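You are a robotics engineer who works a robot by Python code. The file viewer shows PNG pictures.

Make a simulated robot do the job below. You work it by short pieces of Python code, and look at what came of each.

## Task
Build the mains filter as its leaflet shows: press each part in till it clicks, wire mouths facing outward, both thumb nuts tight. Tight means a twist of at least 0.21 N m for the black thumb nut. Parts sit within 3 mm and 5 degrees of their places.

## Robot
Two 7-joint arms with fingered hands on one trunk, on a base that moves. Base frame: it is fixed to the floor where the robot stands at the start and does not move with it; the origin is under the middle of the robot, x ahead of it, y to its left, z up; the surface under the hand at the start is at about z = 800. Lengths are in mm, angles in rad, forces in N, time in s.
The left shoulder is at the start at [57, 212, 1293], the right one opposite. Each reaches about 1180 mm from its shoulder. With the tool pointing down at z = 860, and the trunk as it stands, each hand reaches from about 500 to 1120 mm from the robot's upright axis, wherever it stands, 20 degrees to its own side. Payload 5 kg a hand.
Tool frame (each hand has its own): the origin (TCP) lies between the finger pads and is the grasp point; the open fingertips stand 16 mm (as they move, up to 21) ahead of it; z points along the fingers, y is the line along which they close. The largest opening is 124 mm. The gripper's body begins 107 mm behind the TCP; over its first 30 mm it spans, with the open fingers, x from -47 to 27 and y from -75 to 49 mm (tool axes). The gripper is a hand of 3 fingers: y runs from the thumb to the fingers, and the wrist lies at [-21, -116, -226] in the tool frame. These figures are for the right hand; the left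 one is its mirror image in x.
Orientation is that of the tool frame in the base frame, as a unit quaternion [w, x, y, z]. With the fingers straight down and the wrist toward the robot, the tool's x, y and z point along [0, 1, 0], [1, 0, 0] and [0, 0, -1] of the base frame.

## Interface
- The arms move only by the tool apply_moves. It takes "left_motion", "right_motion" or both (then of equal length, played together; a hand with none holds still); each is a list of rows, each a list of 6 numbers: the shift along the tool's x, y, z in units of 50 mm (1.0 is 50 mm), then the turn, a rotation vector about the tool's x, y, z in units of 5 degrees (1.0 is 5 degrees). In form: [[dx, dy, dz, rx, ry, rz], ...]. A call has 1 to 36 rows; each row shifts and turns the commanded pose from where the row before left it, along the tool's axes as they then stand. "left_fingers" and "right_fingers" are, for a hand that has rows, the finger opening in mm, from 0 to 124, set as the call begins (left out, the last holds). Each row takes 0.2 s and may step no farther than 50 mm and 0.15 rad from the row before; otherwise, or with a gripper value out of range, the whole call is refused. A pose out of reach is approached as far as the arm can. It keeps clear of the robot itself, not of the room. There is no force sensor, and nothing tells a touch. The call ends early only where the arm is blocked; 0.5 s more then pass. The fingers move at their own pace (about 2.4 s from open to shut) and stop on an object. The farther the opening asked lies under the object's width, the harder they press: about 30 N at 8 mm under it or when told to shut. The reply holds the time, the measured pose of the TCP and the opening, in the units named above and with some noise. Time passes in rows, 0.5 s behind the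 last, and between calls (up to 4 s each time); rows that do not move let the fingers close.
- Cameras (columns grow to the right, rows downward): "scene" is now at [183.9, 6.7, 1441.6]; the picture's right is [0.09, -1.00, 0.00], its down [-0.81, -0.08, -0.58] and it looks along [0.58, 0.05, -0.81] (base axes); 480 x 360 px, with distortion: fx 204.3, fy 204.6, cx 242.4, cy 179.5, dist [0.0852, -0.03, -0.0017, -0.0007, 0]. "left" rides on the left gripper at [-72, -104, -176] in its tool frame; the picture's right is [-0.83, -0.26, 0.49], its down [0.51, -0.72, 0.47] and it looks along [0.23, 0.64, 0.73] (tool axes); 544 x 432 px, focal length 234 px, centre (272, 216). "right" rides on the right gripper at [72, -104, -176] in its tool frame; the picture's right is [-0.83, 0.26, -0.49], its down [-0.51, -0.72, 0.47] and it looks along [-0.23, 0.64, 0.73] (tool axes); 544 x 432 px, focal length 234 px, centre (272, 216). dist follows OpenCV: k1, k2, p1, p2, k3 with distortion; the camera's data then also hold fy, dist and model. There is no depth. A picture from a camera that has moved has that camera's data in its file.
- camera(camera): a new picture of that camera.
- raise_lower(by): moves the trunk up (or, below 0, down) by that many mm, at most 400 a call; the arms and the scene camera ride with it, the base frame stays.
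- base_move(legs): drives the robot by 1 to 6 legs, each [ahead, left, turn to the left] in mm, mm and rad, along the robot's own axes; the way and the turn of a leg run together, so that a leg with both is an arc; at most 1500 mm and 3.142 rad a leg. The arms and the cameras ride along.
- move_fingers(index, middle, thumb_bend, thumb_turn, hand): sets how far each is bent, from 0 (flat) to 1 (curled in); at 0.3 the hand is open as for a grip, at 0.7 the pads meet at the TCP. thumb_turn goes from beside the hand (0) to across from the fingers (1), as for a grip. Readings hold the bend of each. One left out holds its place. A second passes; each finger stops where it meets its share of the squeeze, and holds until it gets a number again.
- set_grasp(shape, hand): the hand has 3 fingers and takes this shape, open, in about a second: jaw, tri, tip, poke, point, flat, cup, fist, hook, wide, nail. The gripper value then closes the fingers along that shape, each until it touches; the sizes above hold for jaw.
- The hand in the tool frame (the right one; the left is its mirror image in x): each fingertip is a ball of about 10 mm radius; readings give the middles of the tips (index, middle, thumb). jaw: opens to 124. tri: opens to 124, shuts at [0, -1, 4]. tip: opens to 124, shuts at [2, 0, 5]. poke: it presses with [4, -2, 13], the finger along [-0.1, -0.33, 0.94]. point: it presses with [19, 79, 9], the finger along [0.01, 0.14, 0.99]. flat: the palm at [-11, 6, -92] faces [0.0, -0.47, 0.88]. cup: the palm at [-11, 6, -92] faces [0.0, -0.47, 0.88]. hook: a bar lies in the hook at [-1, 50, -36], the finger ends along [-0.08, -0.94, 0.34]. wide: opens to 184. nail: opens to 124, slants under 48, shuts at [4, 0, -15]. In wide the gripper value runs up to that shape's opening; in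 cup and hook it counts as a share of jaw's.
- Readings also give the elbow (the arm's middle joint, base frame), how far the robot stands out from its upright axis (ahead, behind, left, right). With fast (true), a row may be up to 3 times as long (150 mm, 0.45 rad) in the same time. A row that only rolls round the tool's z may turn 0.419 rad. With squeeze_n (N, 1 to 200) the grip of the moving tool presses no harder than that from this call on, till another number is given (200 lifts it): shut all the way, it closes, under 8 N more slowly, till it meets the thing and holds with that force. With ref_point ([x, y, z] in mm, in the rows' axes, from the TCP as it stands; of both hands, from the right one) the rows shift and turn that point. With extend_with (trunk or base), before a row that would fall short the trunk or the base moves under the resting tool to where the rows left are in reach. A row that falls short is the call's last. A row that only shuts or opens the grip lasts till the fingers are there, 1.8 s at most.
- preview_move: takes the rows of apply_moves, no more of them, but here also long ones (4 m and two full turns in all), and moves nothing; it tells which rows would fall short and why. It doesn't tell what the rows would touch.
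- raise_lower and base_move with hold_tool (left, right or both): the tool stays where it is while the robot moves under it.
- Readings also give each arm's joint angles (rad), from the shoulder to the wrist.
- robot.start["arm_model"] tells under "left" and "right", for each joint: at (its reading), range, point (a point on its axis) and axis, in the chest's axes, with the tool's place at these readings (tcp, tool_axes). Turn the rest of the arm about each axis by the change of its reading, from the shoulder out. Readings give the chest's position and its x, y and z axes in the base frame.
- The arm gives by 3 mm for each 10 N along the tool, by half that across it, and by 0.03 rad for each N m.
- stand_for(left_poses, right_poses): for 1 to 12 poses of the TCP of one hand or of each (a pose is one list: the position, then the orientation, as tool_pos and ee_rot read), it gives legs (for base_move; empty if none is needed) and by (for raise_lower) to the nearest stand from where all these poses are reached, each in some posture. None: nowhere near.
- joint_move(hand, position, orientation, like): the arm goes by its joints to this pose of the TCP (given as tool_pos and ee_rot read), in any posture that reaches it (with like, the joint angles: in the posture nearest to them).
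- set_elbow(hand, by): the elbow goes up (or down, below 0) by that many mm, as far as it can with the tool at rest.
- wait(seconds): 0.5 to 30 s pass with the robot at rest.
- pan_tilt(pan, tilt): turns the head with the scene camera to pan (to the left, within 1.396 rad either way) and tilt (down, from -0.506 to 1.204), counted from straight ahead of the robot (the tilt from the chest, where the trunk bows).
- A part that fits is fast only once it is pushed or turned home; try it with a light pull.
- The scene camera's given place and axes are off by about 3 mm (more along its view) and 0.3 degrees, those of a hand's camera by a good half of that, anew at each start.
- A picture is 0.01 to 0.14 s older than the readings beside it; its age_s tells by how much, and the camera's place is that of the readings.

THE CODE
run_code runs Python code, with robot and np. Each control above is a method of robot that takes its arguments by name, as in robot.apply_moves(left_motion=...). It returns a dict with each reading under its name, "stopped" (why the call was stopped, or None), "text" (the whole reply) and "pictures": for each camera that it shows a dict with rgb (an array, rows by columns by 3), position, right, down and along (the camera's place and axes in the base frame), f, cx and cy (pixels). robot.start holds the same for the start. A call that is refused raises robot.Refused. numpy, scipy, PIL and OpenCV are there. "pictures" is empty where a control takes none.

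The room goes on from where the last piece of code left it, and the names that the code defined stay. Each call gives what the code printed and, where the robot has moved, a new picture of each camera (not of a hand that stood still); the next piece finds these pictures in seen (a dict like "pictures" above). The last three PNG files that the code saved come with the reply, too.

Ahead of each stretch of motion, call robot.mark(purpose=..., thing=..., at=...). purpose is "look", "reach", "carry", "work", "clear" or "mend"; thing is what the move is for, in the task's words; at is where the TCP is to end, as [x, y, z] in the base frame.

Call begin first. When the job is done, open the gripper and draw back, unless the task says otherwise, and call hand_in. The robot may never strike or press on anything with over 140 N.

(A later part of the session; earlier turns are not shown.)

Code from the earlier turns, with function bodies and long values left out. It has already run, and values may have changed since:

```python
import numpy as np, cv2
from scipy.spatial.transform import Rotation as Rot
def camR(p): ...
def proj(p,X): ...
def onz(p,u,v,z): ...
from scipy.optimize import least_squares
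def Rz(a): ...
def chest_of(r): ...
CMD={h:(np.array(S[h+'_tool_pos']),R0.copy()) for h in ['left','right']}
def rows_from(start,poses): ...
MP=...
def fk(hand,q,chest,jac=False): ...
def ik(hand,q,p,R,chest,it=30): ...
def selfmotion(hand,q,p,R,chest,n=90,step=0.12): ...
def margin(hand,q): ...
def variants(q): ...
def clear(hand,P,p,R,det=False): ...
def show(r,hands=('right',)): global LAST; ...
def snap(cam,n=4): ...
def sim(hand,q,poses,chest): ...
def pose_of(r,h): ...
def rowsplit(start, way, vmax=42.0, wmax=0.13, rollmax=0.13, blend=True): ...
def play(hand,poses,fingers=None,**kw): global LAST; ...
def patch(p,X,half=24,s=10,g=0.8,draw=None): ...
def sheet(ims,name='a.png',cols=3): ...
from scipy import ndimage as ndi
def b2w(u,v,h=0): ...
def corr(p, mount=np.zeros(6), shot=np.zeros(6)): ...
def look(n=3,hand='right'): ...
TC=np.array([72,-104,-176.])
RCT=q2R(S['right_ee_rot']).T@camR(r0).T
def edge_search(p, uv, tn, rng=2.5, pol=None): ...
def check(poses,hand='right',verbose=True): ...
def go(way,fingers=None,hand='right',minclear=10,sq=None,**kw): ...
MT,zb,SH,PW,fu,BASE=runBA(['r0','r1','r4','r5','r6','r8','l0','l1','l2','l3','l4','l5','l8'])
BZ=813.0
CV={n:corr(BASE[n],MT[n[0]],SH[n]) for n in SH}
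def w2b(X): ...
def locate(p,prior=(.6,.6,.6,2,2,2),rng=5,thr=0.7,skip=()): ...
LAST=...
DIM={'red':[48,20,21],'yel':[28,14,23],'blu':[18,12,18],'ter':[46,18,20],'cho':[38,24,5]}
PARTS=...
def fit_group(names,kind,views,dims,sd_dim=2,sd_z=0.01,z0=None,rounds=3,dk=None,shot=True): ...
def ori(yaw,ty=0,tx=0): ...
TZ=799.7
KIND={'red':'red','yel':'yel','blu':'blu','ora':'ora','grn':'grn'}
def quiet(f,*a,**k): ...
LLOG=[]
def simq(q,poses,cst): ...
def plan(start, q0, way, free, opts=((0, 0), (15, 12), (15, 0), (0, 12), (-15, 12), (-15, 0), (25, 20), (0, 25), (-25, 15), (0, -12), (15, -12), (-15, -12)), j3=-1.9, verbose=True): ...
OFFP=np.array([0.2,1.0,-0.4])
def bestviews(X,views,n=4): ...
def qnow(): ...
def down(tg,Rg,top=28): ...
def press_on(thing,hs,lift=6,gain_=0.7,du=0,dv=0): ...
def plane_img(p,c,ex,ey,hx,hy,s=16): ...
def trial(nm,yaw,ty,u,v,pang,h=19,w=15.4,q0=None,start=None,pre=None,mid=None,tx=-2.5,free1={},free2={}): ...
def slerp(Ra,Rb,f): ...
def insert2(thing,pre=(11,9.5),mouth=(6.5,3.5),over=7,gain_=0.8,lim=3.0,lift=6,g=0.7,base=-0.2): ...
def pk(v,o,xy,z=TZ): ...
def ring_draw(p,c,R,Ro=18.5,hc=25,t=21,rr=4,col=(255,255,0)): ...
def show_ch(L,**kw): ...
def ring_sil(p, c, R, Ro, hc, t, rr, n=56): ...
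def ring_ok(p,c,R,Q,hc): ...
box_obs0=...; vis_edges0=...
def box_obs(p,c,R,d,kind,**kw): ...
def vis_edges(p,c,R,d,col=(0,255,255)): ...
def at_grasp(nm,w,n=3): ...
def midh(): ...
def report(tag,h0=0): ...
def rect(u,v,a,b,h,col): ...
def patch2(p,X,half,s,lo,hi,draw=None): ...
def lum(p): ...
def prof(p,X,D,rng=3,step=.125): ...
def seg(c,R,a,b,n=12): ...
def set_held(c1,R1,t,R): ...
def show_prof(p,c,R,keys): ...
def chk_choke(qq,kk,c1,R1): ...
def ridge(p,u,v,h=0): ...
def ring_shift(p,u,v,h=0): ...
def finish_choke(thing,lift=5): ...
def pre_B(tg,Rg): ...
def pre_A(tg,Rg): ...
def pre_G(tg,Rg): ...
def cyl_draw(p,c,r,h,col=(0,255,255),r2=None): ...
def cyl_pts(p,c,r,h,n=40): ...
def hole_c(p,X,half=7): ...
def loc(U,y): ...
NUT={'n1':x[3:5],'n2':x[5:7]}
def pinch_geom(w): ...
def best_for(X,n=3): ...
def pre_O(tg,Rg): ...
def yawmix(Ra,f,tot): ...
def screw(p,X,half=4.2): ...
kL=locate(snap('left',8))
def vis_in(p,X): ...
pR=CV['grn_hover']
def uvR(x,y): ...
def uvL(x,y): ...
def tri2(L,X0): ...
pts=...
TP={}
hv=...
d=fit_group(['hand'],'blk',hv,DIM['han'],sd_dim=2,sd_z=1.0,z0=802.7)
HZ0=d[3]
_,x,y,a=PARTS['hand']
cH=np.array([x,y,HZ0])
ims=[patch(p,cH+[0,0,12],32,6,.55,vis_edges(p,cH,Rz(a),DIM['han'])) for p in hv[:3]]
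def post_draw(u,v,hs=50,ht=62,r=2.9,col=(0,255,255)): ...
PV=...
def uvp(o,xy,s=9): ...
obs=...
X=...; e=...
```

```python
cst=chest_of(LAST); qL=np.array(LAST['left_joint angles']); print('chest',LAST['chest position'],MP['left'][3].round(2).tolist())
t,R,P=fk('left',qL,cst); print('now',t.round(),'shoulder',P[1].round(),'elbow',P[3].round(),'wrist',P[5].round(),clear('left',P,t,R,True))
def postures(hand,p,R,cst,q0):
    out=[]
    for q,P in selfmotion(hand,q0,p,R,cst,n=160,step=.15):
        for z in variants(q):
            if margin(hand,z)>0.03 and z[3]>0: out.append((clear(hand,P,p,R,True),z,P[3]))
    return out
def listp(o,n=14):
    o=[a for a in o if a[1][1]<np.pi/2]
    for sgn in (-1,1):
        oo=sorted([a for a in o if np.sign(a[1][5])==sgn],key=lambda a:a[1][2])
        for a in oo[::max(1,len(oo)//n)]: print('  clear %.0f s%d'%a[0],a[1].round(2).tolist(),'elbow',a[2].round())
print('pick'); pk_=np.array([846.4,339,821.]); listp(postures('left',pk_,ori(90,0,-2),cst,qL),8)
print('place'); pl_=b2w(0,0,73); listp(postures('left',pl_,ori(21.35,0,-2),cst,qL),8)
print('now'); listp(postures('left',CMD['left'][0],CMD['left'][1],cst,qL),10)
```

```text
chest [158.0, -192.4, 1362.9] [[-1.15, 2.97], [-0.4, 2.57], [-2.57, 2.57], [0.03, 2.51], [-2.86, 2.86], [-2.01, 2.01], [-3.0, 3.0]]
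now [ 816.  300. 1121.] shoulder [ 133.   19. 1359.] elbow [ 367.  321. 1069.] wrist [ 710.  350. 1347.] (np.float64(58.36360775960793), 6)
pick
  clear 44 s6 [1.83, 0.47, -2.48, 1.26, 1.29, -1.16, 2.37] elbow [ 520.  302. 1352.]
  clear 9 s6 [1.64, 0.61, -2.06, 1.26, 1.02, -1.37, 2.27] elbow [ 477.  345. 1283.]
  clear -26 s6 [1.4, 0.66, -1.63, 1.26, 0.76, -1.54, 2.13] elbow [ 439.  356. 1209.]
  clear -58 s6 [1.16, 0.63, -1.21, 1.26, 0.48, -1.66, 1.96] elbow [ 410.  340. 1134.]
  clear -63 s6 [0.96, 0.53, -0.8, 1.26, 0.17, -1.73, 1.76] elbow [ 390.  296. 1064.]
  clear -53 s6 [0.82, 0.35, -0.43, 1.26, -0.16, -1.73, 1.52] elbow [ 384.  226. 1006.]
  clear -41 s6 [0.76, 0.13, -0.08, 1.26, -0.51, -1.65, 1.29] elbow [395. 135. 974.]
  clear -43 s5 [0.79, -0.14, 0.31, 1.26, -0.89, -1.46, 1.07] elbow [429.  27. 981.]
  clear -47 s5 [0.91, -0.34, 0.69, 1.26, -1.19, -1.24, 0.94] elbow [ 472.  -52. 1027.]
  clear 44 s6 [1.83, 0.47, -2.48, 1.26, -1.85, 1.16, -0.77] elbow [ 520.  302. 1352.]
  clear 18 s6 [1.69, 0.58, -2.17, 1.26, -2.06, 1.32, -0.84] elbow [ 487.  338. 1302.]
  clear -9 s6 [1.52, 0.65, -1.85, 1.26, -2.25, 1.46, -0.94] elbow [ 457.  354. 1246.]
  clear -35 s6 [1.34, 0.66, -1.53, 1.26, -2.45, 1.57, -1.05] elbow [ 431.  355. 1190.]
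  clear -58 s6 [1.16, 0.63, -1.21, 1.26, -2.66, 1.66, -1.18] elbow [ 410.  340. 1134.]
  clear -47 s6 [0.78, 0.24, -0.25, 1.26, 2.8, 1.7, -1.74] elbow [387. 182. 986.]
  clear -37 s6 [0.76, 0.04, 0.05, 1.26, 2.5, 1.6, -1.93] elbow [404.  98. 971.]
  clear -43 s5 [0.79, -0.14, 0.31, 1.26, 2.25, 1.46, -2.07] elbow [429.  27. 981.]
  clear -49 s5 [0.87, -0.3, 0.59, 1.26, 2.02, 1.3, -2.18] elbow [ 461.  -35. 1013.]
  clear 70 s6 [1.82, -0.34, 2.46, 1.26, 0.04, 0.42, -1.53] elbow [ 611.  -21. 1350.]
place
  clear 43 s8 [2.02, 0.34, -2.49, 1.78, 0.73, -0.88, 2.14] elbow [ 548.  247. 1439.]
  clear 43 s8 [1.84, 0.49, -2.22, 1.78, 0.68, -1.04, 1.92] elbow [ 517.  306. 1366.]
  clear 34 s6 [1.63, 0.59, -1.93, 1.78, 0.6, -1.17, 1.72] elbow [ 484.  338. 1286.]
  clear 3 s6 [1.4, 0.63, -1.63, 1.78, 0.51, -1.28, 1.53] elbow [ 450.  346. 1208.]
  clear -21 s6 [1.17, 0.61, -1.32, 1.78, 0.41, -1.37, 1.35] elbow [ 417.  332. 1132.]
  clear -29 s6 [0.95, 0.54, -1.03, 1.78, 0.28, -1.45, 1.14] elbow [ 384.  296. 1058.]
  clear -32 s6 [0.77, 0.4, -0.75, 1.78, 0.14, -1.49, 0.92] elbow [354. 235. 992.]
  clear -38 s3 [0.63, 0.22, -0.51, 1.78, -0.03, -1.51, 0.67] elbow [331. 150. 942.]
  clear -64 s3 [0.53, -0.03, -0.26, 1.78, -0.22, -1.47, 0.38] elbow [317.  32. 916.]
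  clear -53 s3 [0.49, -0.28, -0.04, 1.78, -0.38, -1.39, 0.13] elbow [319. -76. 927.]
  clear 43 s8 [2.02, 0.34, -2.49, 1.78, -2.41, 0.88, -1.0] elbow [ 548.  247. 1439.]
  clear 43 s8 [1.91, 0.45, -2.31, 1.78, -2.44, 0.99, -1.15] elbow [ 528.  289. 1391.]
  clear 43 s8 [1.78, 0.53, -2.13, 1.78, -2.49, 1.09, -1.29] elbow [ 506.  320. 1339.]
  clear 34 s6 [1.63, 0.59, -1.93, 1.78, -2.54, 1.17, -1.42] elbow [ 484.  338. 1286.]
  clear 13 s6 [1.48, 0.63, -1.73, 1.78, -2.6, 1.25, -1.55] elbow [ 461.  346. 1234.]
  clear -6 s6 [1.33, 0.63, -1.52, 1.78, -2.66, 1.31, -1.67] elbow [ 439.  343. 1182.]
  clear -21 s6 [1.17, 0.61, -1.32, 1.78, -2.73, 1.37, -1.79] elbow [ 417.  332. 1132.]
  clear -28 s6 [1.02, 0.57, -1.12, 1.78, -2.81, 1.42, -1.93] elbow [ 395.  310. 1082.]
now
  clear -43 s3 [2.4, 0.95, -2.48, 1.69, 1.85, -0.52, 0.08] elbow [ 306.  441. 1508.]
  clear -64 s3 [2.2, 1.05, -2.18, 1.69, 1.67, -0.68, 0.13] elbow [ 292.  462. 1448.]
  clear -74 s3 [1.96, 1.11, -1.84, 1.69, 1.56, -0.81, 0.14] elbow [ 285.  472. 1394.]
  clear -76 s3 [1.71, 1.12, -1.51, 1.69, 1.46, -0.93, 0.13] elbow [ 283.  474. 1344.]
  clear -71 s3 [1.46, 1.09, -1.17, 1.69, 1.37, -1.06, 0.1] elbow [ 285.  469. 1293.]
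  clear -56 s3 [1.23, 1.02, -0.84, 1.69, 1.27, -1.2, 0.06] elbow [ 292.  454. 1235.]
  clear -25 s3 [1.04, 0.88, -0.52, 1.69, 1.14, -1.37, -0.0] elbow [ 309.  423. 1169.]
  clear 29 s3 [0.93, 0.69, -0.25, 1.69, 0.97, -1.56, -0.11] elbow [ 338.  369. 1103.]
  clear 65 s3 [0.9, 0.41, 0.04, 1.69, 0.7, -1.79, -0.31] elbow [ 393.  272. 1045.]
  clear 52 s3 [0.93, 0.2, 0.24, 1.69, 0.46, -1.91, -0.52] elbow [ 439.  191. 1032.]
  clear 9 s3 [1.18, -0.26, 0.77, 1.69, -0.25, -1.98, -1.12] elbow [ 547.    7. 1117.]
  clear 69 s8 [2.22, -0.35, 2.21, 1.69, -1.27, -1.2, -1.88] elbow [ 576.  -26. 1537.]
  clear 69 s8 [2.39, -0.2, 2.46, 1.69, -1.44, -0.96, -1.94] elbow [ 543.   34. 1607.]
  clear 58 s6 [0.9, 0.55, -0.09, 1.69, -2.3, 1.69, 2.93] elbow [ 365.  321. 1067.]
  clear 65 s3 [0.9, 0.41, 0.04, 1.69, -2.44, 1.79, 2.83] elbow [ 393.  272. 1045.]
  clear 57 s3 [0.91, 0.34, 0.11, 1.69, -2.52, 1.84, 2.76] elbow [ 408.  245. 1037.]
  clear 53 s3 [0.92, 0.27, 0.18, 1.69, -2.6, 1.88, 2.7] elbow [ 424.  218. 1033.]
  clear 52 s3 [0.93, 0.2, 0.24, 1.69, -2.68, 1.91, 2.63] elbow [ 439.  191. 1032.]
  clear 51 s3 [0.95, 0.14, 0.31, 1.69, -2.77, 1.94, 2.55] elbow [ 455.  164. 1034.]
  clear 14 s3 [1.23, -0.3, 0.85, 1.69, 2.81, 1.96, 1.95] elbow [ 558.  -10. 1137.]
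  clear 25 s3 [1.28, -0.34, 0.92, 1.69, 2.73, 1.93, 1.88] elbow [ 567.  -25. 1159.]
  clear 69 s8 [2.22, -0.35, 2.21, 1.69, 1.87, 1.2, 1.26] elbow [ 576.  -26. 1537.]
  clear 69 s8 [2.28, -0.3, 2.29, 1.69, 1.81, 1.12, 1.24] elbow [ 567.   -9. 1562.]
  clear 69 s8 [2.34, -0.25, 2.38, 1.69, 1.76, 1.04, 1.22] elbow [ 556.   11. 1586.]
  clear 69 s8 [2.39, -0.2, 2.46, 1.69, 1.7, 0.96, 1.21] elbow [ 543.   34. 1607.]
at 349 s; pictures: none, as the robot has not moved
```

```python
from scipy.optimize import minimize
def clearL(q):
    t,R,P=fk('left',q,cst); return clear('left',P,t,R)
def linpath(qa,qb,n=14):
    Q=qa+np.linspace(0,1,n)[:,None]*(qb-qa); F=[fk('left',q,cst) for q in Q]
    return np.array([clear('left',f[2],f[0],f[1]) for f in F]),np.array([f[0] for f in F]),np.array([f[2][3] for f in F])
for ty in (0,8,15):
    Rp=ori(90,ty,-2); o=[a for a in postures('left',pk_,Rp,cst,qL) if a[1][1]<np.pi/2 and a[1][5]<0 and a[1][2]<-1.5]; o.sort(key=lambda a:a[1][2])
    print('ty',ty,[(round(a[1][2],2),round(a[0][0]),round(a[1][6],2)) for a in o])
    o=[a for a in postures('left',pl_,Rz(-68.65)@Rp,cst,qL) if a[1][1]<np.pi/2 and a[1][5]<0 and a[1][2]<-1.5]; o.sort(key=lambda a:a[1][2])
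    print('   place',[(round(a[1][2],2),round(a[0][0])) for a in o[::2]])
Rp=ori(90,10,-2)
for X in ([846,339,900],[860,320,980],[880,280,1050],[900,220,1100],[900,150,1120]):
    o=[a for a in postures('left',np.array(X,float),Rp,cst,qL) if a[1][1]<np.pi/2 and a[1][5]<0 and -2.45<a[1][2]<-2.1]
    for a in o[:1]:
        cl,T_,E=linpath(qL,a[1]); print(X,a[1].round(2).tolist(),'min clear %.0f at %d'%(cl.min(),cl.argmin()),'elbow y max',E[:,1].max().round(),'tcp mid',T_[7].round())
```

```text
ty 0 [(np.float64(-2.48), 44, np.float64(2.37)), (np.float64(-2.38), 36, np.float64(2.35)), (np.float64(-2.27), 27, np.float64(2.32)), (np.float64(-2.17), 18, np.float64(2.3)), (np.float64(-2.06), 9, np.float64(2.27)), (np.float64(-1.96), 0, np.float64(2.24)), (np.float64(-1.85), -9, np.float64(2.21)), (np.float64(-1.74), -18, np.float64(2.17)), (np.float64(-1.63), -26, np.float64(2.13)), (np.float64(-1.53), -35, np.float64(2.09))]
   place [(np.float64(-2.49), 43), (np.float64(-2.31), 43), (np.float64(-2.13), 43), (np.float64(-1.93), 34), (np.float64(-1.73), 13), (np.float64(-1.52), -6)]
ty 8 [(np.float64(-2.45), 53, np.float64(2.18)), (np.float64(-2.34), 46, np.float64(2.17)), (np.float64(-2.24), 38, np.float64(2.15)), (np.float64(-2.14), 30, np.float64(2.13)), (np.float64(-2.03), 22, np.float64(2.11)), (np.float64(-1.93), 14, np.float64(2.09)), (np.float64(-1.82), 7, np.float64(2.06)), (np.float64(-1.71), -1, np.float64(2.03)), (np.float64(-1.6), -8, np.float64(1.99))]
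   place [(np.float64(-2.53), 54), (np.float64(-2.36), 54), (np.float64(-2.18), 54), (np.float64(-1.99), 41), (np.float64(-1.79), 18), (np.float64(-1.59), -5)]
ty 15 [(np.float64(-2.51), 55, np.float64(2.02)), (np.float64(-2.41), 55, np.float64(2.02)), (np.float64(-2.31), 55, np.float64(2.01)), (np.float64(-2.2), 48, np.float64(2.0)), (np.float64(-2.1), 41, np.float64(1.99)), (np.float64(-1.99), 35, np.float64(1.97)), (np.float64(-1.89), 28, np.float64(1.95)), (np.float64(-1.78), 22, np.float64(1.92)), (np.float64(-1.68), 16, np.float64(1.9)), (np.float64(-1.57), 10, np.float64(1.86))]
   place [(np.float64(-2.48), 63), (np.float64(-2.31), 63), (np.float64(-2.13), 58), (np.float64(-1.94), 33), (np.float64(-1.74), 9), (np.float64(-1.55), -14)]
[846, 339, 900] [1.78, 0.57, -2.14, 1.23, 1.22, -1.5, 2.09] min clear 58 at 0 elbow y max 332.0 tcp mid [868.  89. 984.]
[860, 320, 980] [1.89, 0.56, -2.14, 1.28, 1.29, -1.58, 2.06] min clear 55 at 13 elbow y max 329.0 tcp mid [ 871.   80. 1032.]
[880, 280, 1050] [1.98, 0.5, -2.14, 1.28, 1.37, -1.65, 2.05] min clear 35 at 13 elbow y max 321.0 tcp mid [ 874.   55. 1068.]
[900, 220, 1100] [2.04, 0.4, -2.13, 1.24, 1.45, -1.71, 2.06] min clear 15 at 13 elbow y max 321.0 tcp mid [ 874.   18. 1091.]
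[900, 150, 1120] [2.1, 0.3, -2.18, 1.26, 1.57, -1.72, 2.14] min clear 15 at 13 elbow y max 321.0 tcp mid [ 865.  -37. 1106.]
at 349 s; pictures: none, as the robot has not moved
```

```python
def seg_dev(T_):
    a,b=T_[0],T_[-1]; d=b-a; s=np.clip((T_-a)@d/(d@d),0,1); return np.linalg.norm(T_-a-s[:,None]*d,axis=1).max()
def q_at(X,R,j3,q0):
    q=np.array(q0,float)
    for k in range(40):
        t,Rt,P,J=fk('left',q,cst,True); e=np.r_[(np.array(X)-t)/300,Rot.from_matrix(R@Rt.T).as_rotvec(),j3-q[2]]
        if np.linalg.norm(e)<1e-4: return q,True
        dq=np.linalg.lstsq(np.vstack([J,np.eye(7)[2]]),e,rcond=None)[0]; q=q+dq*min(1,.4/np.abs(dq).max())
    return q,False
qs=np.array([1.78,0.57,-2.14,1.23,1.22,-1.5,2.09]); out=[]
TYC=10; Rp=ori(90,TYC,-2)
for X in ([846,339,900],[850,300,930],[850,260,940],[830,300,960],[820,250,960],[850,220,950]):
  for yaw in (90,70,50):
    for j3 in (-2.0,-2.2):
        q1,ok=q_at(X,ori(yaw,TYC,-2),j3,qs)
        if not ok: continue
        cl,T_,E=linpath(qL,q1); st=(np.array(X,float),ori(yaw,TYC,-2))
        o=sim('left',q1,rowsplit(st,[(pk_+[0,0,50],Rp),(pk_,Rp)]),cst)
        out.append((X,yaw,j3,round(seg_dev(T_)),round(cl.min()),round(np.linalg.norm(np.diff(T_,axis=0),axis=1).sum()),len(o),round(min(a[0][0] for a in o)),round(o[-1][2][2],2),round(min(a[1] for a in o),2)))
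for a in out: print(*a)
```

```text
[846, 339, 900] 90 -2.0 207 57 514 3 25 -2.01 0.46
[846, 339, 900] 90 -2.2 248 58 599 3 39 -2.21 0.36
[846, 339, 900] 70 -2.0 188 27 482 5 21 -1.96 0.46
[846, 339, 900] 70 -2.2 230 41 564 5 35 -2.16 0.37
[846, 339, 900] 50 -2.0 170 -2 452 8 4 -1.91 0.44
[846, 339, 900] 50 -2.2 210 11 530 8 17 -2.11 0.37
[850, 300, 930] 90 -2.0 206 58 497 4 26 -2.03 0.41
[850, 300, 930] 90 -2.2 249 58 585 4 40 -2.23 0.34
[850, 300, 930] 70 -2.0 191 36 466 5 22 -1.98 0.46
[850, 300, 930] 70 -2.2 234 52 554 5 37 -2.17 0.37
[850, 300, 930] 50 -2.0 175 7 438 8 11 -1.93 0.44
[850, 300, 930] 50 -2.2 217 22 520 8 26 -2.13 0.37
[850, 260, 940] 90 -2.0 201 58 496 5 27 -2.04 0.37
[850, 260, 940] 90 -2.2 243 58 588 5 41 -2.24 0.33
[850, 260, 940] 70 -2.0 190 49 467 5 23 -1.99 0.46
[850, 260, 940] 70 -2.2 233 58 559 5 38 -2.19 0.37
[850, 260, 940] 50 -2.0 178 19 439 8 20 -1.94 0.44
[850, 260, 940] 50 -2.2 220 36 526 8 34 -2.14 0.37
[830, 300, 960] 90 -2.0 202 47 473 5 26 -2.03 0.37
[830, 300, 960] 90 -2.2 244 58 562 5 40 -2.22 0.34
[830, 300, 960] 70 -2.0 186 19 444 5 23 -1.98 0.46
[830, 300, 960] 70 -2.2 229 36 531 5 37 -2.17 0.37
[830, 300, 960] 50 -2.0 171 -8 417 8 -2 -1.94 0.44
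[830, 300, 960] 50 -2.2 211 7 498 8 12 -2.13 0.37
[820, 250, 960] 90 -2.0 198 58 480 6 27 -2.04 0.32
[820, 250, 960] 90 -2.2 240 58 572 6 41 -2.24 0.33
[820, 250, 960] 70 -2.0 188 32 452 6 23 -1.99 0.42
[820, 250, 960] 70 -2.2 231 51 544 6 38 -2.19 0.37
[820, 250, 960] 50 -2.0 176 5 425 8 9 -1.94 0.44
[820, 250, 960] 50 -2.2 218 21 511 8 25 -2.14 0.37
[850, 220, 950] 90 -2.0 191 58 499 6 28 -2.06 0.33
[850, 220, 950] 90 -2.2 231 58 594 6 43 -2.26 0.31
[850, 220, 950] 70 -2.0 184 58 472 6 24 -2.0 0.43
[850, 220, 950] 70 -2.2 226 58 568 6 39 -2.21 0.36
[850, 220, 950] 50 -2.0 176 34 445 8 21 -1.95 0.45
[850, 220, 950] 50 -2.2 217 53 536 8 35 -2.16 0.37
at 349 s; pictures: none, as the robot has not moved
```

```python
TYC=9; Rp=ori(90,TYC,-2)
Xpre=pk_+[0,-8,75]; q2,ok=q_at(Xpre,Rp,-2.27,qs); print(q2.round(2),ok)
def cost(qv):
    a,Ta,_=linpath(qL,qv,9); b,Tb,_=linpath(qv,q2,9); T_=np.vstack([Ta,Tb]); c_=np.r_[a[1:],b]
    return np.linalg.norm(np.diff(T_,axis=0),axis=1).sum()+8*np.clip(42-c_,0,None).sum()+60*(np.linalg.norm(qv-qL)+np.linalg.norm(q2-qv))+3*np.clip(895-T_[:,2],0,None).sum()
f=minimize(cost,(qL+q2)/2,method='Powell',options=dict(maxiter=12,xtol=1e-2,ftol=1e-3)); qv=f.x
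for a_,b_ in ((qL,qv),(qv,q2)):
    cl,T_,E=linpath(a_,b_); print('clear',cl.round().tolist(),'dev',round(seg_dev(T_)),'len',round(np.linalg.norm(np.diff(T_,axis=0),axis=1).sum()),'tcp',T_[[0,4,7,10,13]].round().tolist())
tv,Rv,Pv=fk('left',qv,cst); print(qv.round(2),tv.round(),Rv.round(2),'elbow',Pv[3].round())
o=sim('left',q2,rowsplit((Xpre,Rp),[(pk_+[0,0,30],Rp),(pk_,Rp)]),cst); print('down',[round(a[0][0]) for a in o],o[-1][2].round(2))
Rq=Rz(-68.65)@Rp
wayC=[(pk_+[0,0,30],Rp),(pk_+[0,-15,100],Rz(-2)@Rp),(np.array([848,170,930.]),Rz(-38)@Rp),(b2w(0,0,112),Rq),(b2w(0,0,88),Rq)]
o=sim('left',o[-1][2],rowsplit((pk_,Rp),wayC,vmax=35,wmax=.11),cst); print('carry',[round(a[0][0]) for a in o],o[-1][2].round(2),'margin',round(min(a[1] for a in o),2))
```

```text
[ 1.8  0.5 -2.3  1.2  1.3 -1.4  2.1] True
clear [58.0, 66.0, 73.0, 74.0, 73.0, 73.0, 72.0, 71.0, 71.0, 70.0, 70.0, 69.0, 68.0, 68.0] dev 53 len 155 tcp [[816.0, 300.0, 1121.0], [834.0, 250.0, 1082.0], [837.0, 239.0, 1057.0], [834.0, 252.0, 1040.0], [826.0, 288.0, 1034.0]]
clear [68.0, 66.0, 61.0, 56.0, 52.0, 49.0, 47.0, 47.0, 48.0, 50.0, 53.0, 58.0, 64.0, 71.0] dev 68 len 211 tcp [[826.0, 288.0, 1034.0], [859.0, 251.0, 992.0], [868.0, 250.0, 955.0], [863.0, 276.0, 921.0], [846.0, 331.0, 896.0]]
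[ 1.4  0.6 -1.   1.1  0.9 -2.   0.9] [ 826.  288. 1034.] [[-0.6  0.4 -0.7]
 [ 0.7  0.7 -0.2]
 [ 0.4 -0.6 -0.7]] elbow [ 472.  330. 1224.]
down [71, 53, 43] [ 1.7  0.5 -2.3  1.1  1.3 -1.4  2.1]
carry [54, 72, 74, 75, 77, 80, 84, 88, 93, 99, 105, 96, 87, 79, 69, 61] [ 1.9  0.4 -2.3  1.8  0.8 -1.1  1.9] margin 0.25
at 349 s; pictures: none, as the robot has not moved
```

```python
def cost(qv):
    a,Ta,_=linpath(qL,qv,9); b,Tb,_=linpath(qv,q2,9); T_=np.vstack([Ta,Tb]); c_=np.r_[a[1:],b]
    return np.linalg.norm(np.diff(T_,axis=0),axis=1).sum()+8*np.clip(45-c_,0,None).sum()+60*(np.linalg.norm(qv-qL)+np.linalg.norm(q2-qv))+3*np.clip(895-T_[:,2],0,None).sum()+3000*max(0,.2-margin('left',qv))
f=minimize(cost,qv,method='Powell',options=dict(maxiter=12,xtol=1e-2,ftol=1e-3)); qv=f.x
for a_,b_ in ((qL,qv),(qv,q2)):
    cl,T_,E=linpath(a_,b_); print('clear',cl.min().round(),'dev',round(seg_dev(T_)),'len',round(np.linalg.norm(np.diff(T_,axis=0),axis=1).sum()),'tcp',T_[[0,4,7,10,13]].round().tolist())
print(qv.round(2).tolist())
FR=b2w(128,78,0); NL=b2w(-128,-78,0); print(FR,NL)
def sweep(Pn,q0,y0,y1,ty=0,tx=-2,z=BZ+74,step=7.5):
    ys=np.arange(y0,y1+np.sign(y1-y0)*.1,np.sign(y1-y0)*step); o=simq(q0,[(np.r_[Pn[:2],z],ori(y,ty,tx)) for y in ys],cst); return ys,o
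def showsweep(ys,o): print(' '.join('%d:%.0f/%.2f/%.1f%s'%(y,a[0],a[1],a[2][5],'' if a[3] else 'X') for y,a in zip(ys[::2],o[::2])))
q17=np.array([1.6,.3,-2.0,1.5,.6,-1,1.6])
for ty in (0,-8,8):
    q,ok=ik('right',q17,np.r_[FR[:2],BZ+74],ori(15,ty,-2),cst,60); print('FR ty',ty)
    showsweep(*sweep(FR,q,15,-90,ty)); showsweep(*sweep(FR,q,15,120,ty))
q111=np.array([1.46,.51,-1.74,1.31,1.88,-.5,-1.27])
for ty in (0,10,-10):
    q,ok=ik('right',q111,np.r_[NL[:2],BZ+74],ori(135,ty,-2),cst,60); print('NL ty',ty,q.round(2))
    showsweep(*sweep(NL,q,135,30,ty)); showsweep(*sweep(NL,q,135,255,ty))
```

```text
clear 46.0 dev 66 len 192 tcp [[816.0, 300.0, 1121.0], [842.0, 245.0, 1082.0], [849.0, 234.0, 1051.0], [848.0, 251.0, 1022.0], [840.0, 296.0, 1001.0]]
clear 46.0 dev 65 len 183 tcp [[840.0, 296.0, 1001.0], [862.0, 256.0, 964.0], [865.0, 254.0, 934.0], [860.0, 278.0, 909.0], [846.0, 331.0, 896.0]]
[1.41, 0.64, -1.11, 1.15, 1.04, -1.81, 0.86]
[957.7 -60.4 813. ] [719.2 121.3 813. ]
FR ty 0
15:21/0.58/-0.9 0:20/0.61/-1.1 -15:21/0.64/-1.3 -30:24/0.59/-1.4 -45:30/0.44/-1.6 -60:37/0.32/-1.7 -75:17/0.22/-1.8 -90:-14/0.15/-1.9
15:21/0.58/-0.9 30:24/0.53/-0.6 45:26/0.42/-0.4 60:30/0.39/-0.3 75:32/0.67/-0.6 90:-1/0.74/-0.8 105:-32/0.67/-1.0 120:-60/0.64/-1.3
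FR ty -8
15:23/0.54/-1.0 0:20/0.58/-1.2 -15:19/0.61/-1.3 -30:21/0.52/-1.5 -45:24/0.39/-1.6 -60:28/0.28/-1.7 -75:-6/0.20/-1.8 -90:-38/0.14/-1.9
15:23/0.54/-1.0 30:27/0.51/-0.8 45:34/0.45/-0.5 60:41/0.28/-0.3 75:47/0.45/-0.3 90:31/0.71/-0.6 105:-2/0.70/-0.8 120:-33/0.65/-1.1
FR ty 8
15:19/0.60/-0.7 0:20/0.65/-1.0 -15:23/0.68/-1.2 -30:27/0.65/-1.4 -45:34/0.49/-1.5 -60:42/0.35/-1.7 -75:42/0.23/-1.8 -90:11/0.15/-1.9
15:19/0.60/-0.7 30:18/0.52/-0.5 45:17/0.36/-0.3 60:19/0.63/-0.5 75:2/0.76/-0.7 90:-32/0.68/-1.0 105:-62/0.64/-1.2 120:-87/0.34/-1.5
NL ty 0 [ 1.5  0.2 -1.7  1.2  2.1 -1.  -1.3]
135:84/0.59/-1.0 120:70/0.65/-0.8 105:37/0.66/-0.6 90:7/0.44/-0.3 75:-17/0.46/-0.4 60:-6/0.60/-0.7 45:-20/0.67/-0.9 30:-19/0.64/-1.2
135:84/0.59/-1.0 150:80/0.51/-1.2 165:77/0.43/-1.4 180:76/0.35/-1.6 195:75/0.27/-1.7 210:69/0.21/-1.8 225:58/0.16/-1.9 240:50/0.12/-1.9 255:45/-0.05/-1.9
NL ty 10 [ 1.5  0.1 -1.7  1.1  2.2 -1.2 -1.3]
135:95/0.50/-1.2 120:97/0.58/-1.0 105:67/0.65/-0.8 90:36/0.60/-0.5 75:9/0.27/-0.2 60:-14/0.59/-0.5 45:-11/0.71/-0.8 30:-20/0.72/-1.0
135:95/0.50/-1.2 150:88/0.40/-1.4 165:82/0.31/-1.6 180:76/0.22/-1.7 195:64/0.16/-1.8 210:51/0.11/-1.9 225:42/0.10/-1.9 240:37/0.10/-1.9 255:16/0.09/-1.8
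NL ty -10 [ 1.5  0.3 -1.7  1.4  2.  -0.8 -1.3]
135:75/0.66/-0.8 120:49/0.70/-0.6 105:16/0.54/-0.4 90:-12/0.53/-0.5 75:-9/0.66/-0.7 60:-19/0.68/-1.0 45:-18/0.64/-1.2 30:-28/0.58/-1.4
135:75/0.66/-0.8 150:74/0.61/-1.1 165:74/0.53/-1.3 180:76/0.45/-1.5 195:79/0.37/-1.6 210:81/0.26/-1.7 225:71/0.17/-1.8 240:60/-0.00/-1.9 255:52/-0.20/-1.9
at 349 s; pictures: none, as the robot has not moved
```

```python
def cam_at(t,R,hand='right'):
    sx=1 if hand=='right' else -1
    base=dict(position=t+R@[72*sx,-104,-176],right=R@[-.83,.26*sx,-.49*sx],down=R@[-.51*sx,-.72,.47],along=R@[-.23*sx,.64,.73]); return base
def px(c_,X): d=X-c_['position']; z=d@c_['along']; return [round(272+234*(d@c_['right'])/z),round(216+234*(d@c_['down'])/z),round(np.linalg.norm(d))]
for yaw in (30,45,60):
    c_=cam_at(np.r_[NUT['n1'],832],ori(yaw,0,-2)); print(yaw,[px(c_,b2w(u,v,60)) for u,v in ((-128,-78),(128,-78),(128,78),(-128,78),(0,0))])
c,Rg0=CMD['right']
ps=rowsplit(CMD['right'],[(c+[0,0,18],Rg0),(c+[-4,-10,62],Rz(8)@Rg0),(np.array([865,-135,915.]),ori(-40,-3,-2))]); print(len(ps),check(ps))
robot.mark(purpose='clear',thing='orange terminal',at=ps[-1][0].tolist())
play('right',ps,fingers=27,squeeze_n=12)
robot.mark(purpose='reach',thing='first thumb nut',at=np.r_[NUT['n1'],816].tolist())
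LAST=robot.set_grasp(shape='tri',hand='right'); show(LAST,('right',))
```

```text
30 [[-57, -113, 406], [211, 107, 245], [272, 73, 379], [111, -68, 499], [153, 6, 363]]
45 [[92, -58, 438], [246, 113, 265], [312, 99, 397], [201, -20, 528], [219, 33, 390]]
60 [[184, -15, 468], [278, 124, 282], [347, 127, 409], [266, 22, 554], [271, 60, 413]]
clear min 82 at row 0/7 sphere 13; joint margin 0.28; end q [1.84, 0.35, -2.15, 1.66, 1.08, -1.5, 2.34] elbow [ 699. -435. 1369.]
7 81.58127697559064
t=351.5 stopped=None
 right pos [862.9, -131.4, 915.4] gap 112.1 shape tri tips [[11.6, 69.2, 5.9], [-12.6, 64.0, 4.6], [0.8, -70.3, 2.8]]
   q [1.843, 0.346, -2.145, 1.655, 1.082, -1.501, 2.339] elbow [698.4, -432.2, 1372.9]
at 352 s; pictures: scene, right
```

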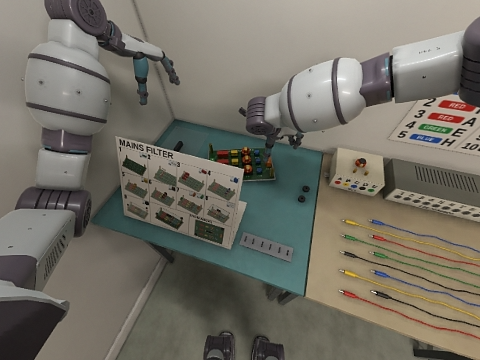

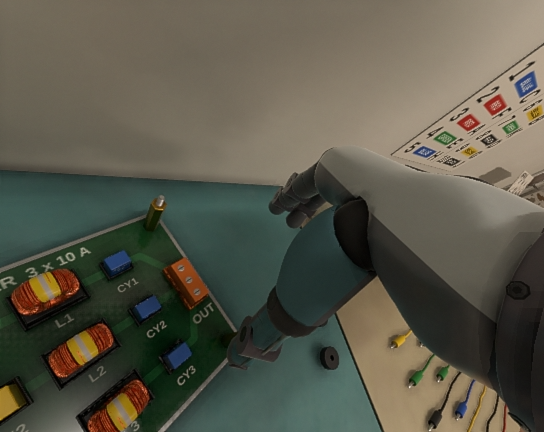

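```python
CV['tri']=locate(look(4))
def play2(pr,pl=None,rf=None,lf=None,**kw):
    global LAST
    pl=[CMD['left']]*len(pr) if pl is None else pl
    a=dict(right_motion=rows_from(CMD['right'],pr),left_motion=rows_from(CMD['left'],pl))
    if rf is not None: a['right_fingers']=float(rf)
    if lf is not None: a['left_fingers']=float(lf)
    r=robot.apply_moves(**a,**kw); LAST=r; CMD['right']=(np.array(pr[-1][0],float),pr[-1][1]); CMD['left']=(np.array(pl[-1][0],float),pl[-1][1])
    if r['stopped']: print('STOPPED',r['stopped'])
    return r
Rn=ori(45,0,-1); tgN=np.r_[NUT['n1'],TZ+11.5+4.3]-OFFP
way=[(np.array([825,-215,895.]),ori(10,0,-2)),(tgN+[0,0,45],Rn),(tgN+[0,0,22],Rn),(tgN+[0,0,17],Rn)]
w,q_=plan(CMD['right'],qnow(),way,{0:1}); ps=rowsplit(CMD['right'],w); print(len(ps),check(ps))
r=play2(ps,rf=42,lf=32); show(r,('right','left'))
```

```text
locate right 7 labels, shot [-0.6  3.3 -0.2  0.6  0.7  0.7] rms px 0.06
lean (0, 25) clear 98 margin 0.32 maxstep 0.19 min|j6| 0.46 [1.73, 0.94, -2.22, 1.92, 0.52, -0.46, 1.1] ok True
clear min 98 at row 14/15 sphere 8; joint margin 0.32; end q [1.73, 0.94, -2.22, 1.92, 0.52, -0.46, 1.1] elbow [ 594. -696. 1323.]
15 98.32340001148896
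t=359.5 stopped=None
 right pos [793.2, -267.0, 833.9] gap 41.6 shape tri tips [[12.5, 30.8, 5.8], [-11.8, 30.7, 5.1], [-0.7, -31.6, 4.4]]
   q [1.688, 0.96, -2.157, 1.918, 0.565, -0.473, 1.04] elbow [588.9, -700.7, 1311.8]
 left pos [816.0, 299.1, 1121.3] gap 32.1 shape jaw tips [[-8.0, 25.5, 5.1], [15.1, 26.2, 3.9], [0.4, -27.1, 2.5]]
   q [0.906, 0.55, -0.093, 1.689, 0.838, -1.688, -0.208] elbow [365.3, 319.3, 1071.4]
at 360 s; pictures: scene, right, left
```

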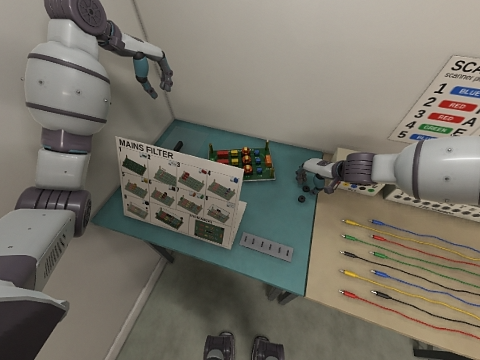

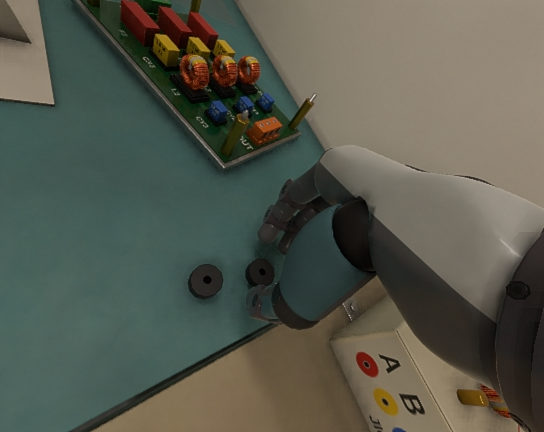

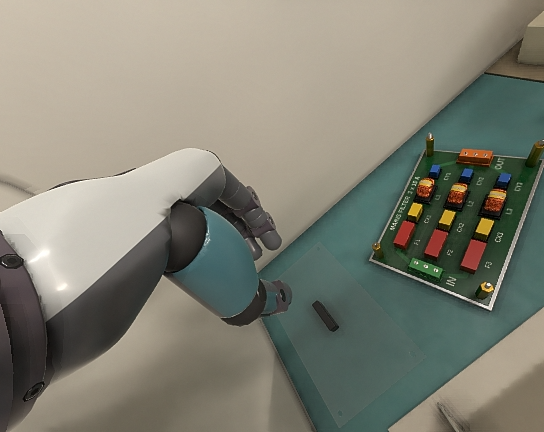

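```python
CV['full_R']=locate(look(8)); CV['full_L']=locate(snap('left',8))
cst=chest_of(LAST); qL=np.array(LAST['left_joint angles'])
def quat(R): x,y,z,w=Rot.from_matrix(R).as_quat(); return [float(w),float(x),float(y),float(z)]
def jmove(hand,q,pose=None):
    global LAST
    t,R=pose if pose is not None else fk(hand,q,chest_of(LAST))[:2]
    r=robot.joint_move(hand=hand,position=np.array(t).tolist(),orientation=quat(R),like=np.array(q).tolist()); LAST=r; CMD[hand]=(np.array(t,float),R)
    qn=np.array(r[hand+'_joint angles']); tt,RR,P=fk(hand,qn,chest_of(r)); print('stopped',r['stopped'],'t',r['clock'],'q',qn.round(2).tolist(),'dq',np.abs(qn-q).max().round(2),'pos',r[hand+'_tool_pos'],'clear',round(clear(hand,P,tt,RR))); return r,qn
print(linpath(qL,qv)[0].min())
robot.mark(purpose='reach',thing='clear cover handle',at=pk_.tolist())
r,qn=jmove('left',qv)
if not r['stopped'] and np.abs(qn-qv).max()<.12 and linpath(qn,q2)[0].min()>35:
    r,qn=jmove('left',q2,(Xpre,Rp))
```

```text
locate right 6 labels, shot [ 0.3  1.5  0.1  3.   0.7 -0.7] rms px 0.19
locate left 17 labels, shot [ 0.3  0.4  0.6 -0.8 -1.1 -0.4] rms px 0.04
46.51439775082241
stopped None t 362.7 q [1.42, 0.65, -1.14, 1.14, 1.07, -1.79, 0.86] dq 0.04 pos [840.0, 294.6, 1003.6] clear 46
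stopped None t 365.6 q [1.82, 0.54, -2.24, 1.24, 1.29, -1.44, 2.13] dq 0.03 pos [845.2, 330.1, 896.3] clear 71
at 366 s; pictures: scene, left
```

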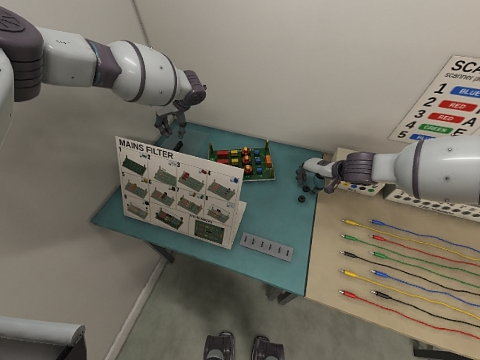

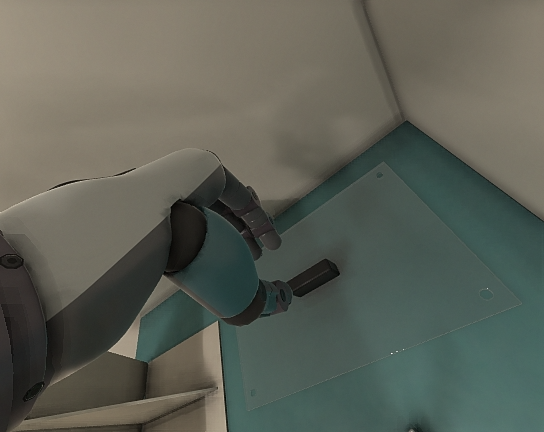

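```python
print(TC,RCT.round(3),MT)
pl=locate(look(6,'left')); print(pl.keys())
```

```text
[  72. -104. -176.] [[-0.8 -0.5 -0.2]
 [ 0.3 -0.7  0.6]
 [-0.5  0.5  0.7]] {'r': array([ 1. , -0.3,  0.6, -0.6, -1.5, -0.6]), 'l': array([ 0.7,  1.5, -1.1, -2.9,  0.7, -2.3])}
few labels []
dict_keys(['position', 'right', 'down', 'along', 'f', 'cx', 'cy', 'age_s', 'rgb', 'cam', 'cmd'])
at 366 s; pictures: none, as the robot has not moved
```

```python
Mx=np.diag([-1.,1,1]); TCL=Mx@TC; RCTL=Mx@RCT@Mx
def tool_left(q):
    m=MT['l']; Rc=camR(q).T@Rot.from_rotvec(m[3:]*1e-3).as_matrix().T; c=q['position']-Rc@m[:3]; R=Rc@RCTL.T; return c-R@TCL,R
raw=snap('left',6); t_,R_=pose_of(LAST,'left'); print('nominal check',(t_+R_@TCL-raw['position']).round(2),np.degrees(Rot.from_matrix(R_@RCTL@camR(raw)).as_rotvec()).round(2))
print('look() moved camera by',(pl['position']-corr(raw,MT['l'])['position']).round(2),np.degrees(Rot.from_matrix(camR(pl).T@camR(corr(raw,MT['l']))).as_rotvec()).round(2))
def lcam(n=6):
    p=snap('left',n); return quiet(locate,p)
pl=lcam(10)
COV=dict(c=np.array([846.0,338.5,799.7]),a=-0.3); TH=3.6
HOLES=[(128,78),(128,-78),(-128,-78),(-128,78)]
def cover_draw(p,c,R,hr=4.3,col=(0,255,255)):
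    o=[(c+np.array([[s*141,t*91,TH] for s,t in ((-1,-1),(1,-1),(1,1),(-1,1),(-1,-1))])@R.T,col)] if False else []
    for a,b in (((-141,-91),(141,-91)),((141,-91),(141,91)),((141,91),(-141,91)),((-141,91),(-141,-91))):
        s=np.linspace(0,1,30)[:,None]; P=c+np.c_[np.array(a)*(1-s)+np.array(b)*s,np.full(30,TH)]@R.T; P=P[(P-p['position'])@p['along']>30]
        if len(P)>1: o.append((P,col))
    th=np.linspace(0,2*np.pi,33)
    for u,v in HOLES: o.append((c+np.c_[u+hr*np.cos(th),v+hr*np.sin(th),np.full(33,TH)]@R.T,(255,255,0)))
    return o
c_,R_=COV['c'],Rz(COV['a'])
def stretch(p,X,half,s,draw=None):
    u,v=proj(p,X)[0].round().astype(int); g=np.asarray(p['rgb'],float)[max(v-half,0):v+half,max(u-half,0):u+half]
    lo,hi=(np.percentile(g,1),np.percentile(g,99.5)) if g.size else (0,255); return patch2(p,X,half,s,lo-5,hi+5,draw)
ims=[]
for u,v in HOLES[:3]:
    X=c_+R_@[u,v,TH]; ims+=[stretch(pl,X,22,10,cover_draw(pl,c_,R_))]
for u,v in HOLES[:3]:
    X=c_+R_@[u,v,TH]; ims+=[stretch(pl,X,22,10)]
sheet(ims,cols=3)
cH=np.array([846.44,339.09,803.4]); sheet([patch(pl,cH+[0,0,12],40,8,.55,vis_edges(pl,cH,Rz(0),DIM['han']))],cols=1,name='b.png')
```

```text
nominal check [-2.4 -0.4 -0.4] [-0.1  0.2  0.1]
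look() moved camera by [-68.5   9.1  30.3] [  2.6 -30.4  14.7]
at 366 s; pictures: a.png, b.png
```

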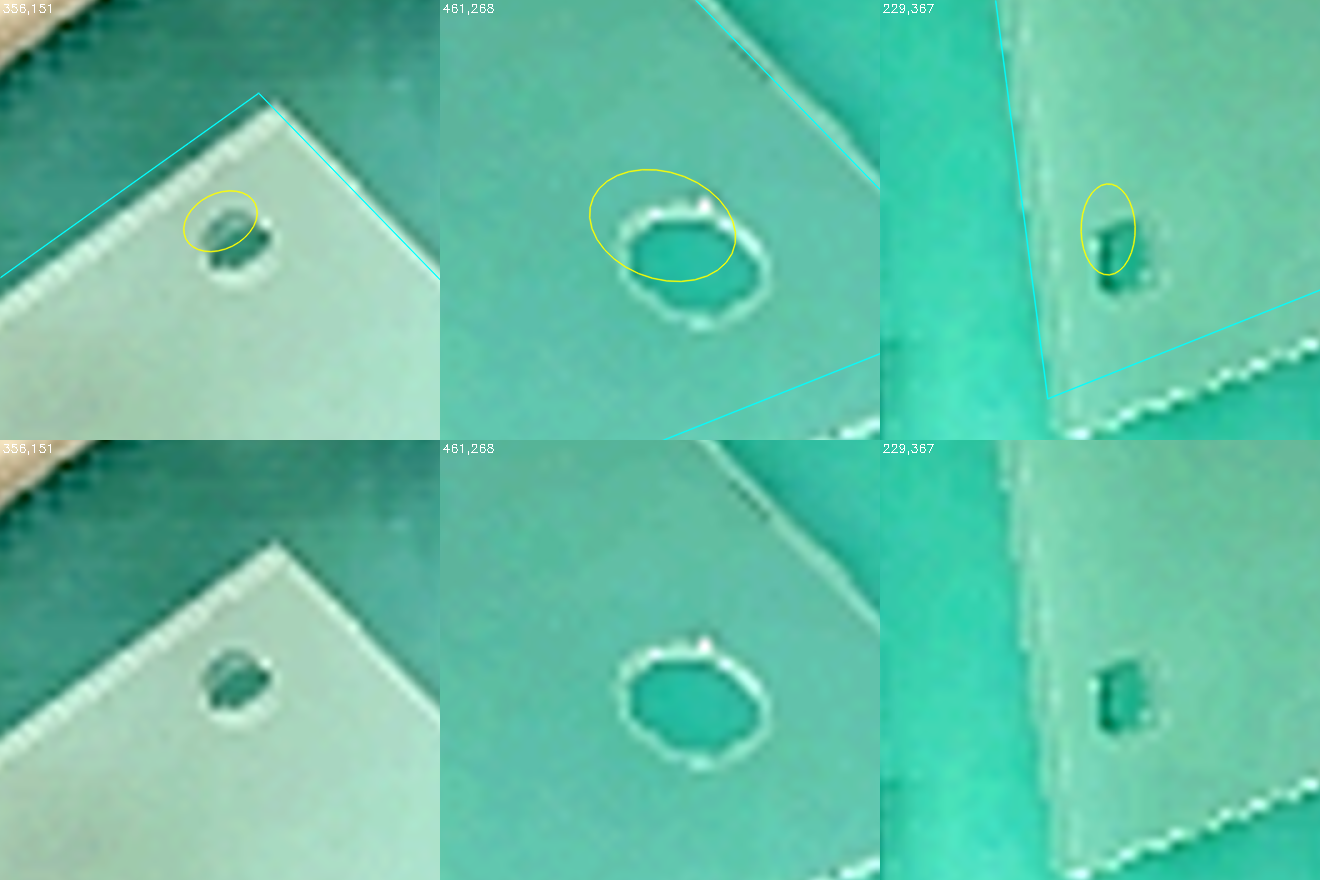

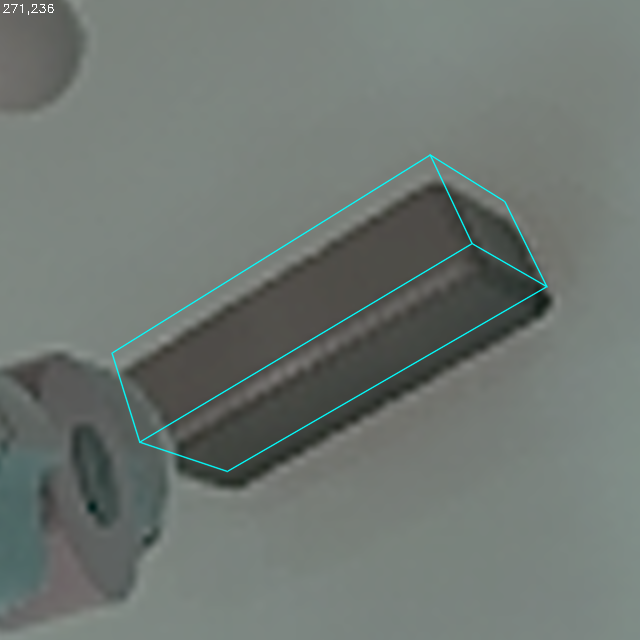

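```python
def hole_dark(p,X,rad=8):
    u,v=proj(p,X)[0]; x0,y0=int(round(u))-rad,int(round(v))-rad; s=6
    g=cv2.resize(np.asarray(p['rgb'],np.float32)[y0:y0+2*rad+1,x0:x0+2*rad+1,0],None,fx=s,fy=s,interpolation=cv2.INTER_CUBIC)
    bg=np.median(g); lo=np.percentile(g,2); m=g<(bg+lo)/2; lab,n=ndi.label(m); cs=ndi.center_of_mass(m,lab,range(1,n+1)); ar=ndi.sum(m,lab,range(1,n+1))
    i=int(np.argmin([np.hypot(c[0]-(rad+.5)*s,c[1]-(rad+.5)*s)+(999 if a<3*s*s else 0) for c,a in zip(cs,ar)])); cy,cx=cs[i]
    return np.array([x0+(cx+.5)/s-.5,y0+(cy+.5)/s-.5])
def cov_pose(x,c0,R0): return c0+x[:3],Rot.from_rotvec(np.radians(x[3:])).as_matrix()@R0
def cover_fit(c0,R0,holes,hviews,sig,x=None,sdh=.25,verbose=True):
    # holes: list of (picture,(u,v),pixel); hviews: pictures in which the handle's edges are used
    x=np.zeros(6) if x is None else np.array(x,float); d=np.array(DIM['han']); hp=np.array([0,0,TH])
    for rg in (2.5,1.5,1.2):
        c,R=cov_pose(x,c0,R0); E=[]
        for p in hviews:
            U,T=box_obs0(p,c+R@hp,R,d,'blk')
            if len(U)>2:
                X=c+(hp+U*d)@R.T; uv=proj(p,X); tn=proj(p,X+T@R.T*.05)-uv; tn/=np.linalg.norm(tn,axis=1)[:,None]; o,s,nr=edge_search(p,uv,tn,rg); E.append((p,U,uv+nr*o[:,None],nr,(s>3)*1.))
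        def res(y):
            c,R=cov_pose(y,c0,R0)
            return np.concatenate([(proj(p,c+R@[u,v,TH/2])[0]-uv)/sdh for p,(u,v),uv in holes]+[((proj(p,c+(hp+U*d)@R.T)-t)*nr).sum(1)*w/.9 for p,U,t,nr,w in E]+[y/np.array(sig)])
        f=least_squares(res,x,loss='soft_l1',x_scale=np.array(sig)); x=f.x
    if verbose: print('cover fit',x.round(2).tolist(),'sd',np.sqrt(np.diag(np.linalg.inv(f.jac.T@f.jac))).round(2).tolist(),'hole px',(f.fun[:2*len(holes)]*sdh).round(2).tolist())
    return cov_pose(x,c0,R0)
c0=COV['c']+[1,-3.5,0]; R0=Rz(COV['a'])
hs=[(pl,h,hole_dark(pl,c0+R0@[*h,TH/2],r_)) for h,r_ in zip(HOLES[:3],(6,11,6))]; print([h[2].round(1).tolist() for h in hs])
cC,RC=cover_fit(c0,R0,hs,[pl],(5,5,3,.4,.4,2)); print(cC,np.degrees(Rot.from_matrix(RC).as_rotvec()))
tL,RL=tool_left(pl); print('tool',tL,'cmd',CMD['left'][0])
sheet([stretch(pl,cC+RC@[u,v,TH],22,10,cover_draw(pl,cC,RC)) for u,v in HOLES[:3]]+[patch(pl,cC+[0,0,15],44,5,.55,vis_edges0(pl,cC+RC@[0,0,TH],RC,DIM['han']))],cols=2)
```

```text
[[379.0, 174.8], [485.8, 294.1], [252.6, 392.3]]
cover fit [-1.01, 0.61, 0.26, 0.07, 0.12, -0.02] sd [0.15, 0.15, 0.33, 0.31, 0.25, 0.08] hole px [0.23, -0.03, -0.0, -0.18, -0.03, -0.07]
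[846.  335.6 800. ] [ 0.1  0.1 -0.3]
tool [848.3 330.9 896.5] cmd [846.4 331.  896. ]
at 366 s; pictures: a.png
```

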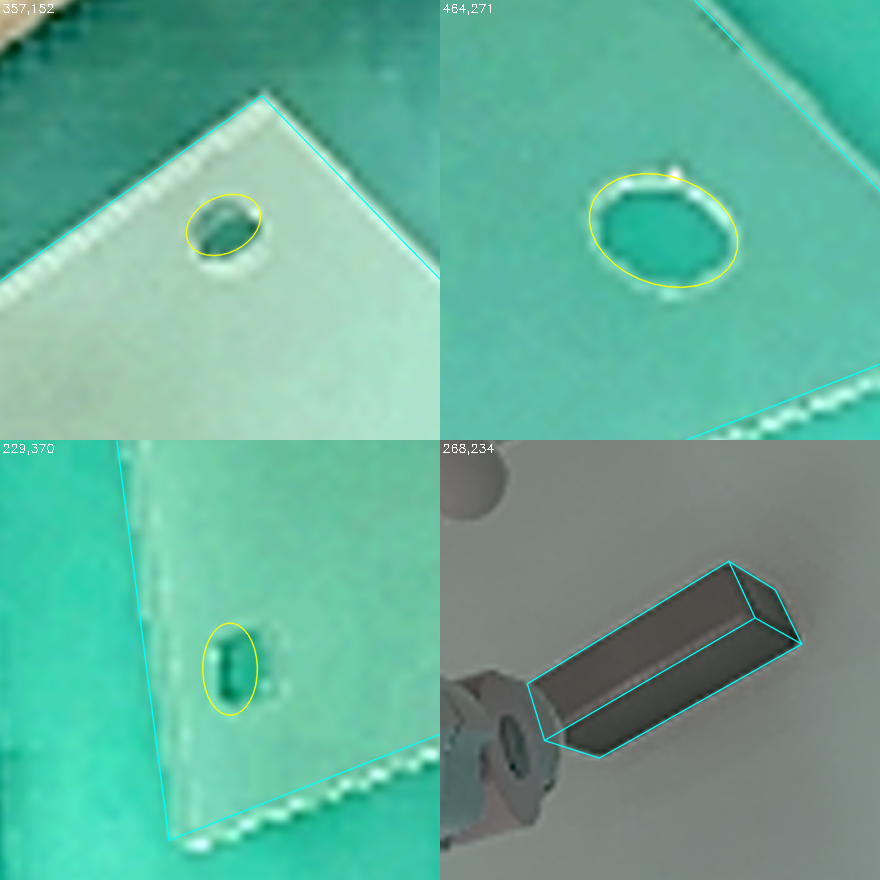

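```python
mL=np.array([1.5,-.6,3.7]); Rg=Rz(-0.3)@Rp
want=np.r_[cC[:2],0]-np.r_[(Rg@mL)[:2],0]+[0,0,821.5]; tgL=CMD['left'][0]+(want-tL); print(tgL)
r=go([(tgL+[0,0,32],Rg),(tgL+[0,0,10],Rg),(tgL+[0,0,3],Rg),(tgL,Rg)],hand='left',vmax=28)
pl=lcam(10); tL,RL=tool_left(pl)
hs=[(pl,h,hole_dark(pl,cC+RC@[*h,TH/2],r_)) for h,r_ in zip(HOLES[:2],(8,14))]; print([h[2].round(1).tolist() for h in hs],proj(pl,cC+RC@[-128,-78,2]))
c1,R1=cover_fit(cC,RC,hs,[pl],(4,4,2,.4,.4,1))
print('tips in the cover frame',((tL+np.array(LAST['left_fingertips'])@RL.T-c1)@R1).round(1).tolist())
sheet([stretch(pl,c1+R1@[u,v,TH],22,10,cover_draw(pl,c1,R1)) for u,v in HOLES[:3]]+[patch(pl,c1+[0,0,15],44,5,.55,vis_edges0(pl,c1+R1@[0,0,TH],R1,DIM['han']))],cols=2)
```

```text
[846.2 336.2 821. ]
clear min 40 at row 3/4 sphere 6; joint margin 0.31; end q [1.71, 0.49, -2.25, 1.13, 1.27, -1.36, 2.13] elbow [ 515.  302. 1307.]
t=366.9 stopped=None
 left pos [845.1, 336.9, 820.7] gap 32.4 shape jaw tips [[-8.0, 25.5, 5.1], [15.1, 26.2, 3.9], [0.4, -27.1, 2.5]]
   q [1.658, 0.524, -2.133, 1.133, 1.176, -1.41, 2.114] elbow [504.0, 315.7, 1287.6]
   err ([-1.07, 0.67, -0.34], [-0.19, -0.27, -0.08]) clear 31 chest [157.9, -194.2, 1363.5]
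[[357.6, 139.2], [493.1, 277.0]] [[200.6 410.3]]
cover fit [0.06, 1.21, 1.51, 0.02, 0.27, 0.03] sd [0.14, 0.23, 0.48, 0.31, 0.33, 0.13] hole px [0.43, -0.09, -0.05, -0.12]
tips in the cover frame [[9.2, 26.8, 15.7], [-13.5, 27.3, 20.2], [1.2, -25.9, 17.8]]
at 367 s; pictures: scene, left, a.png
```

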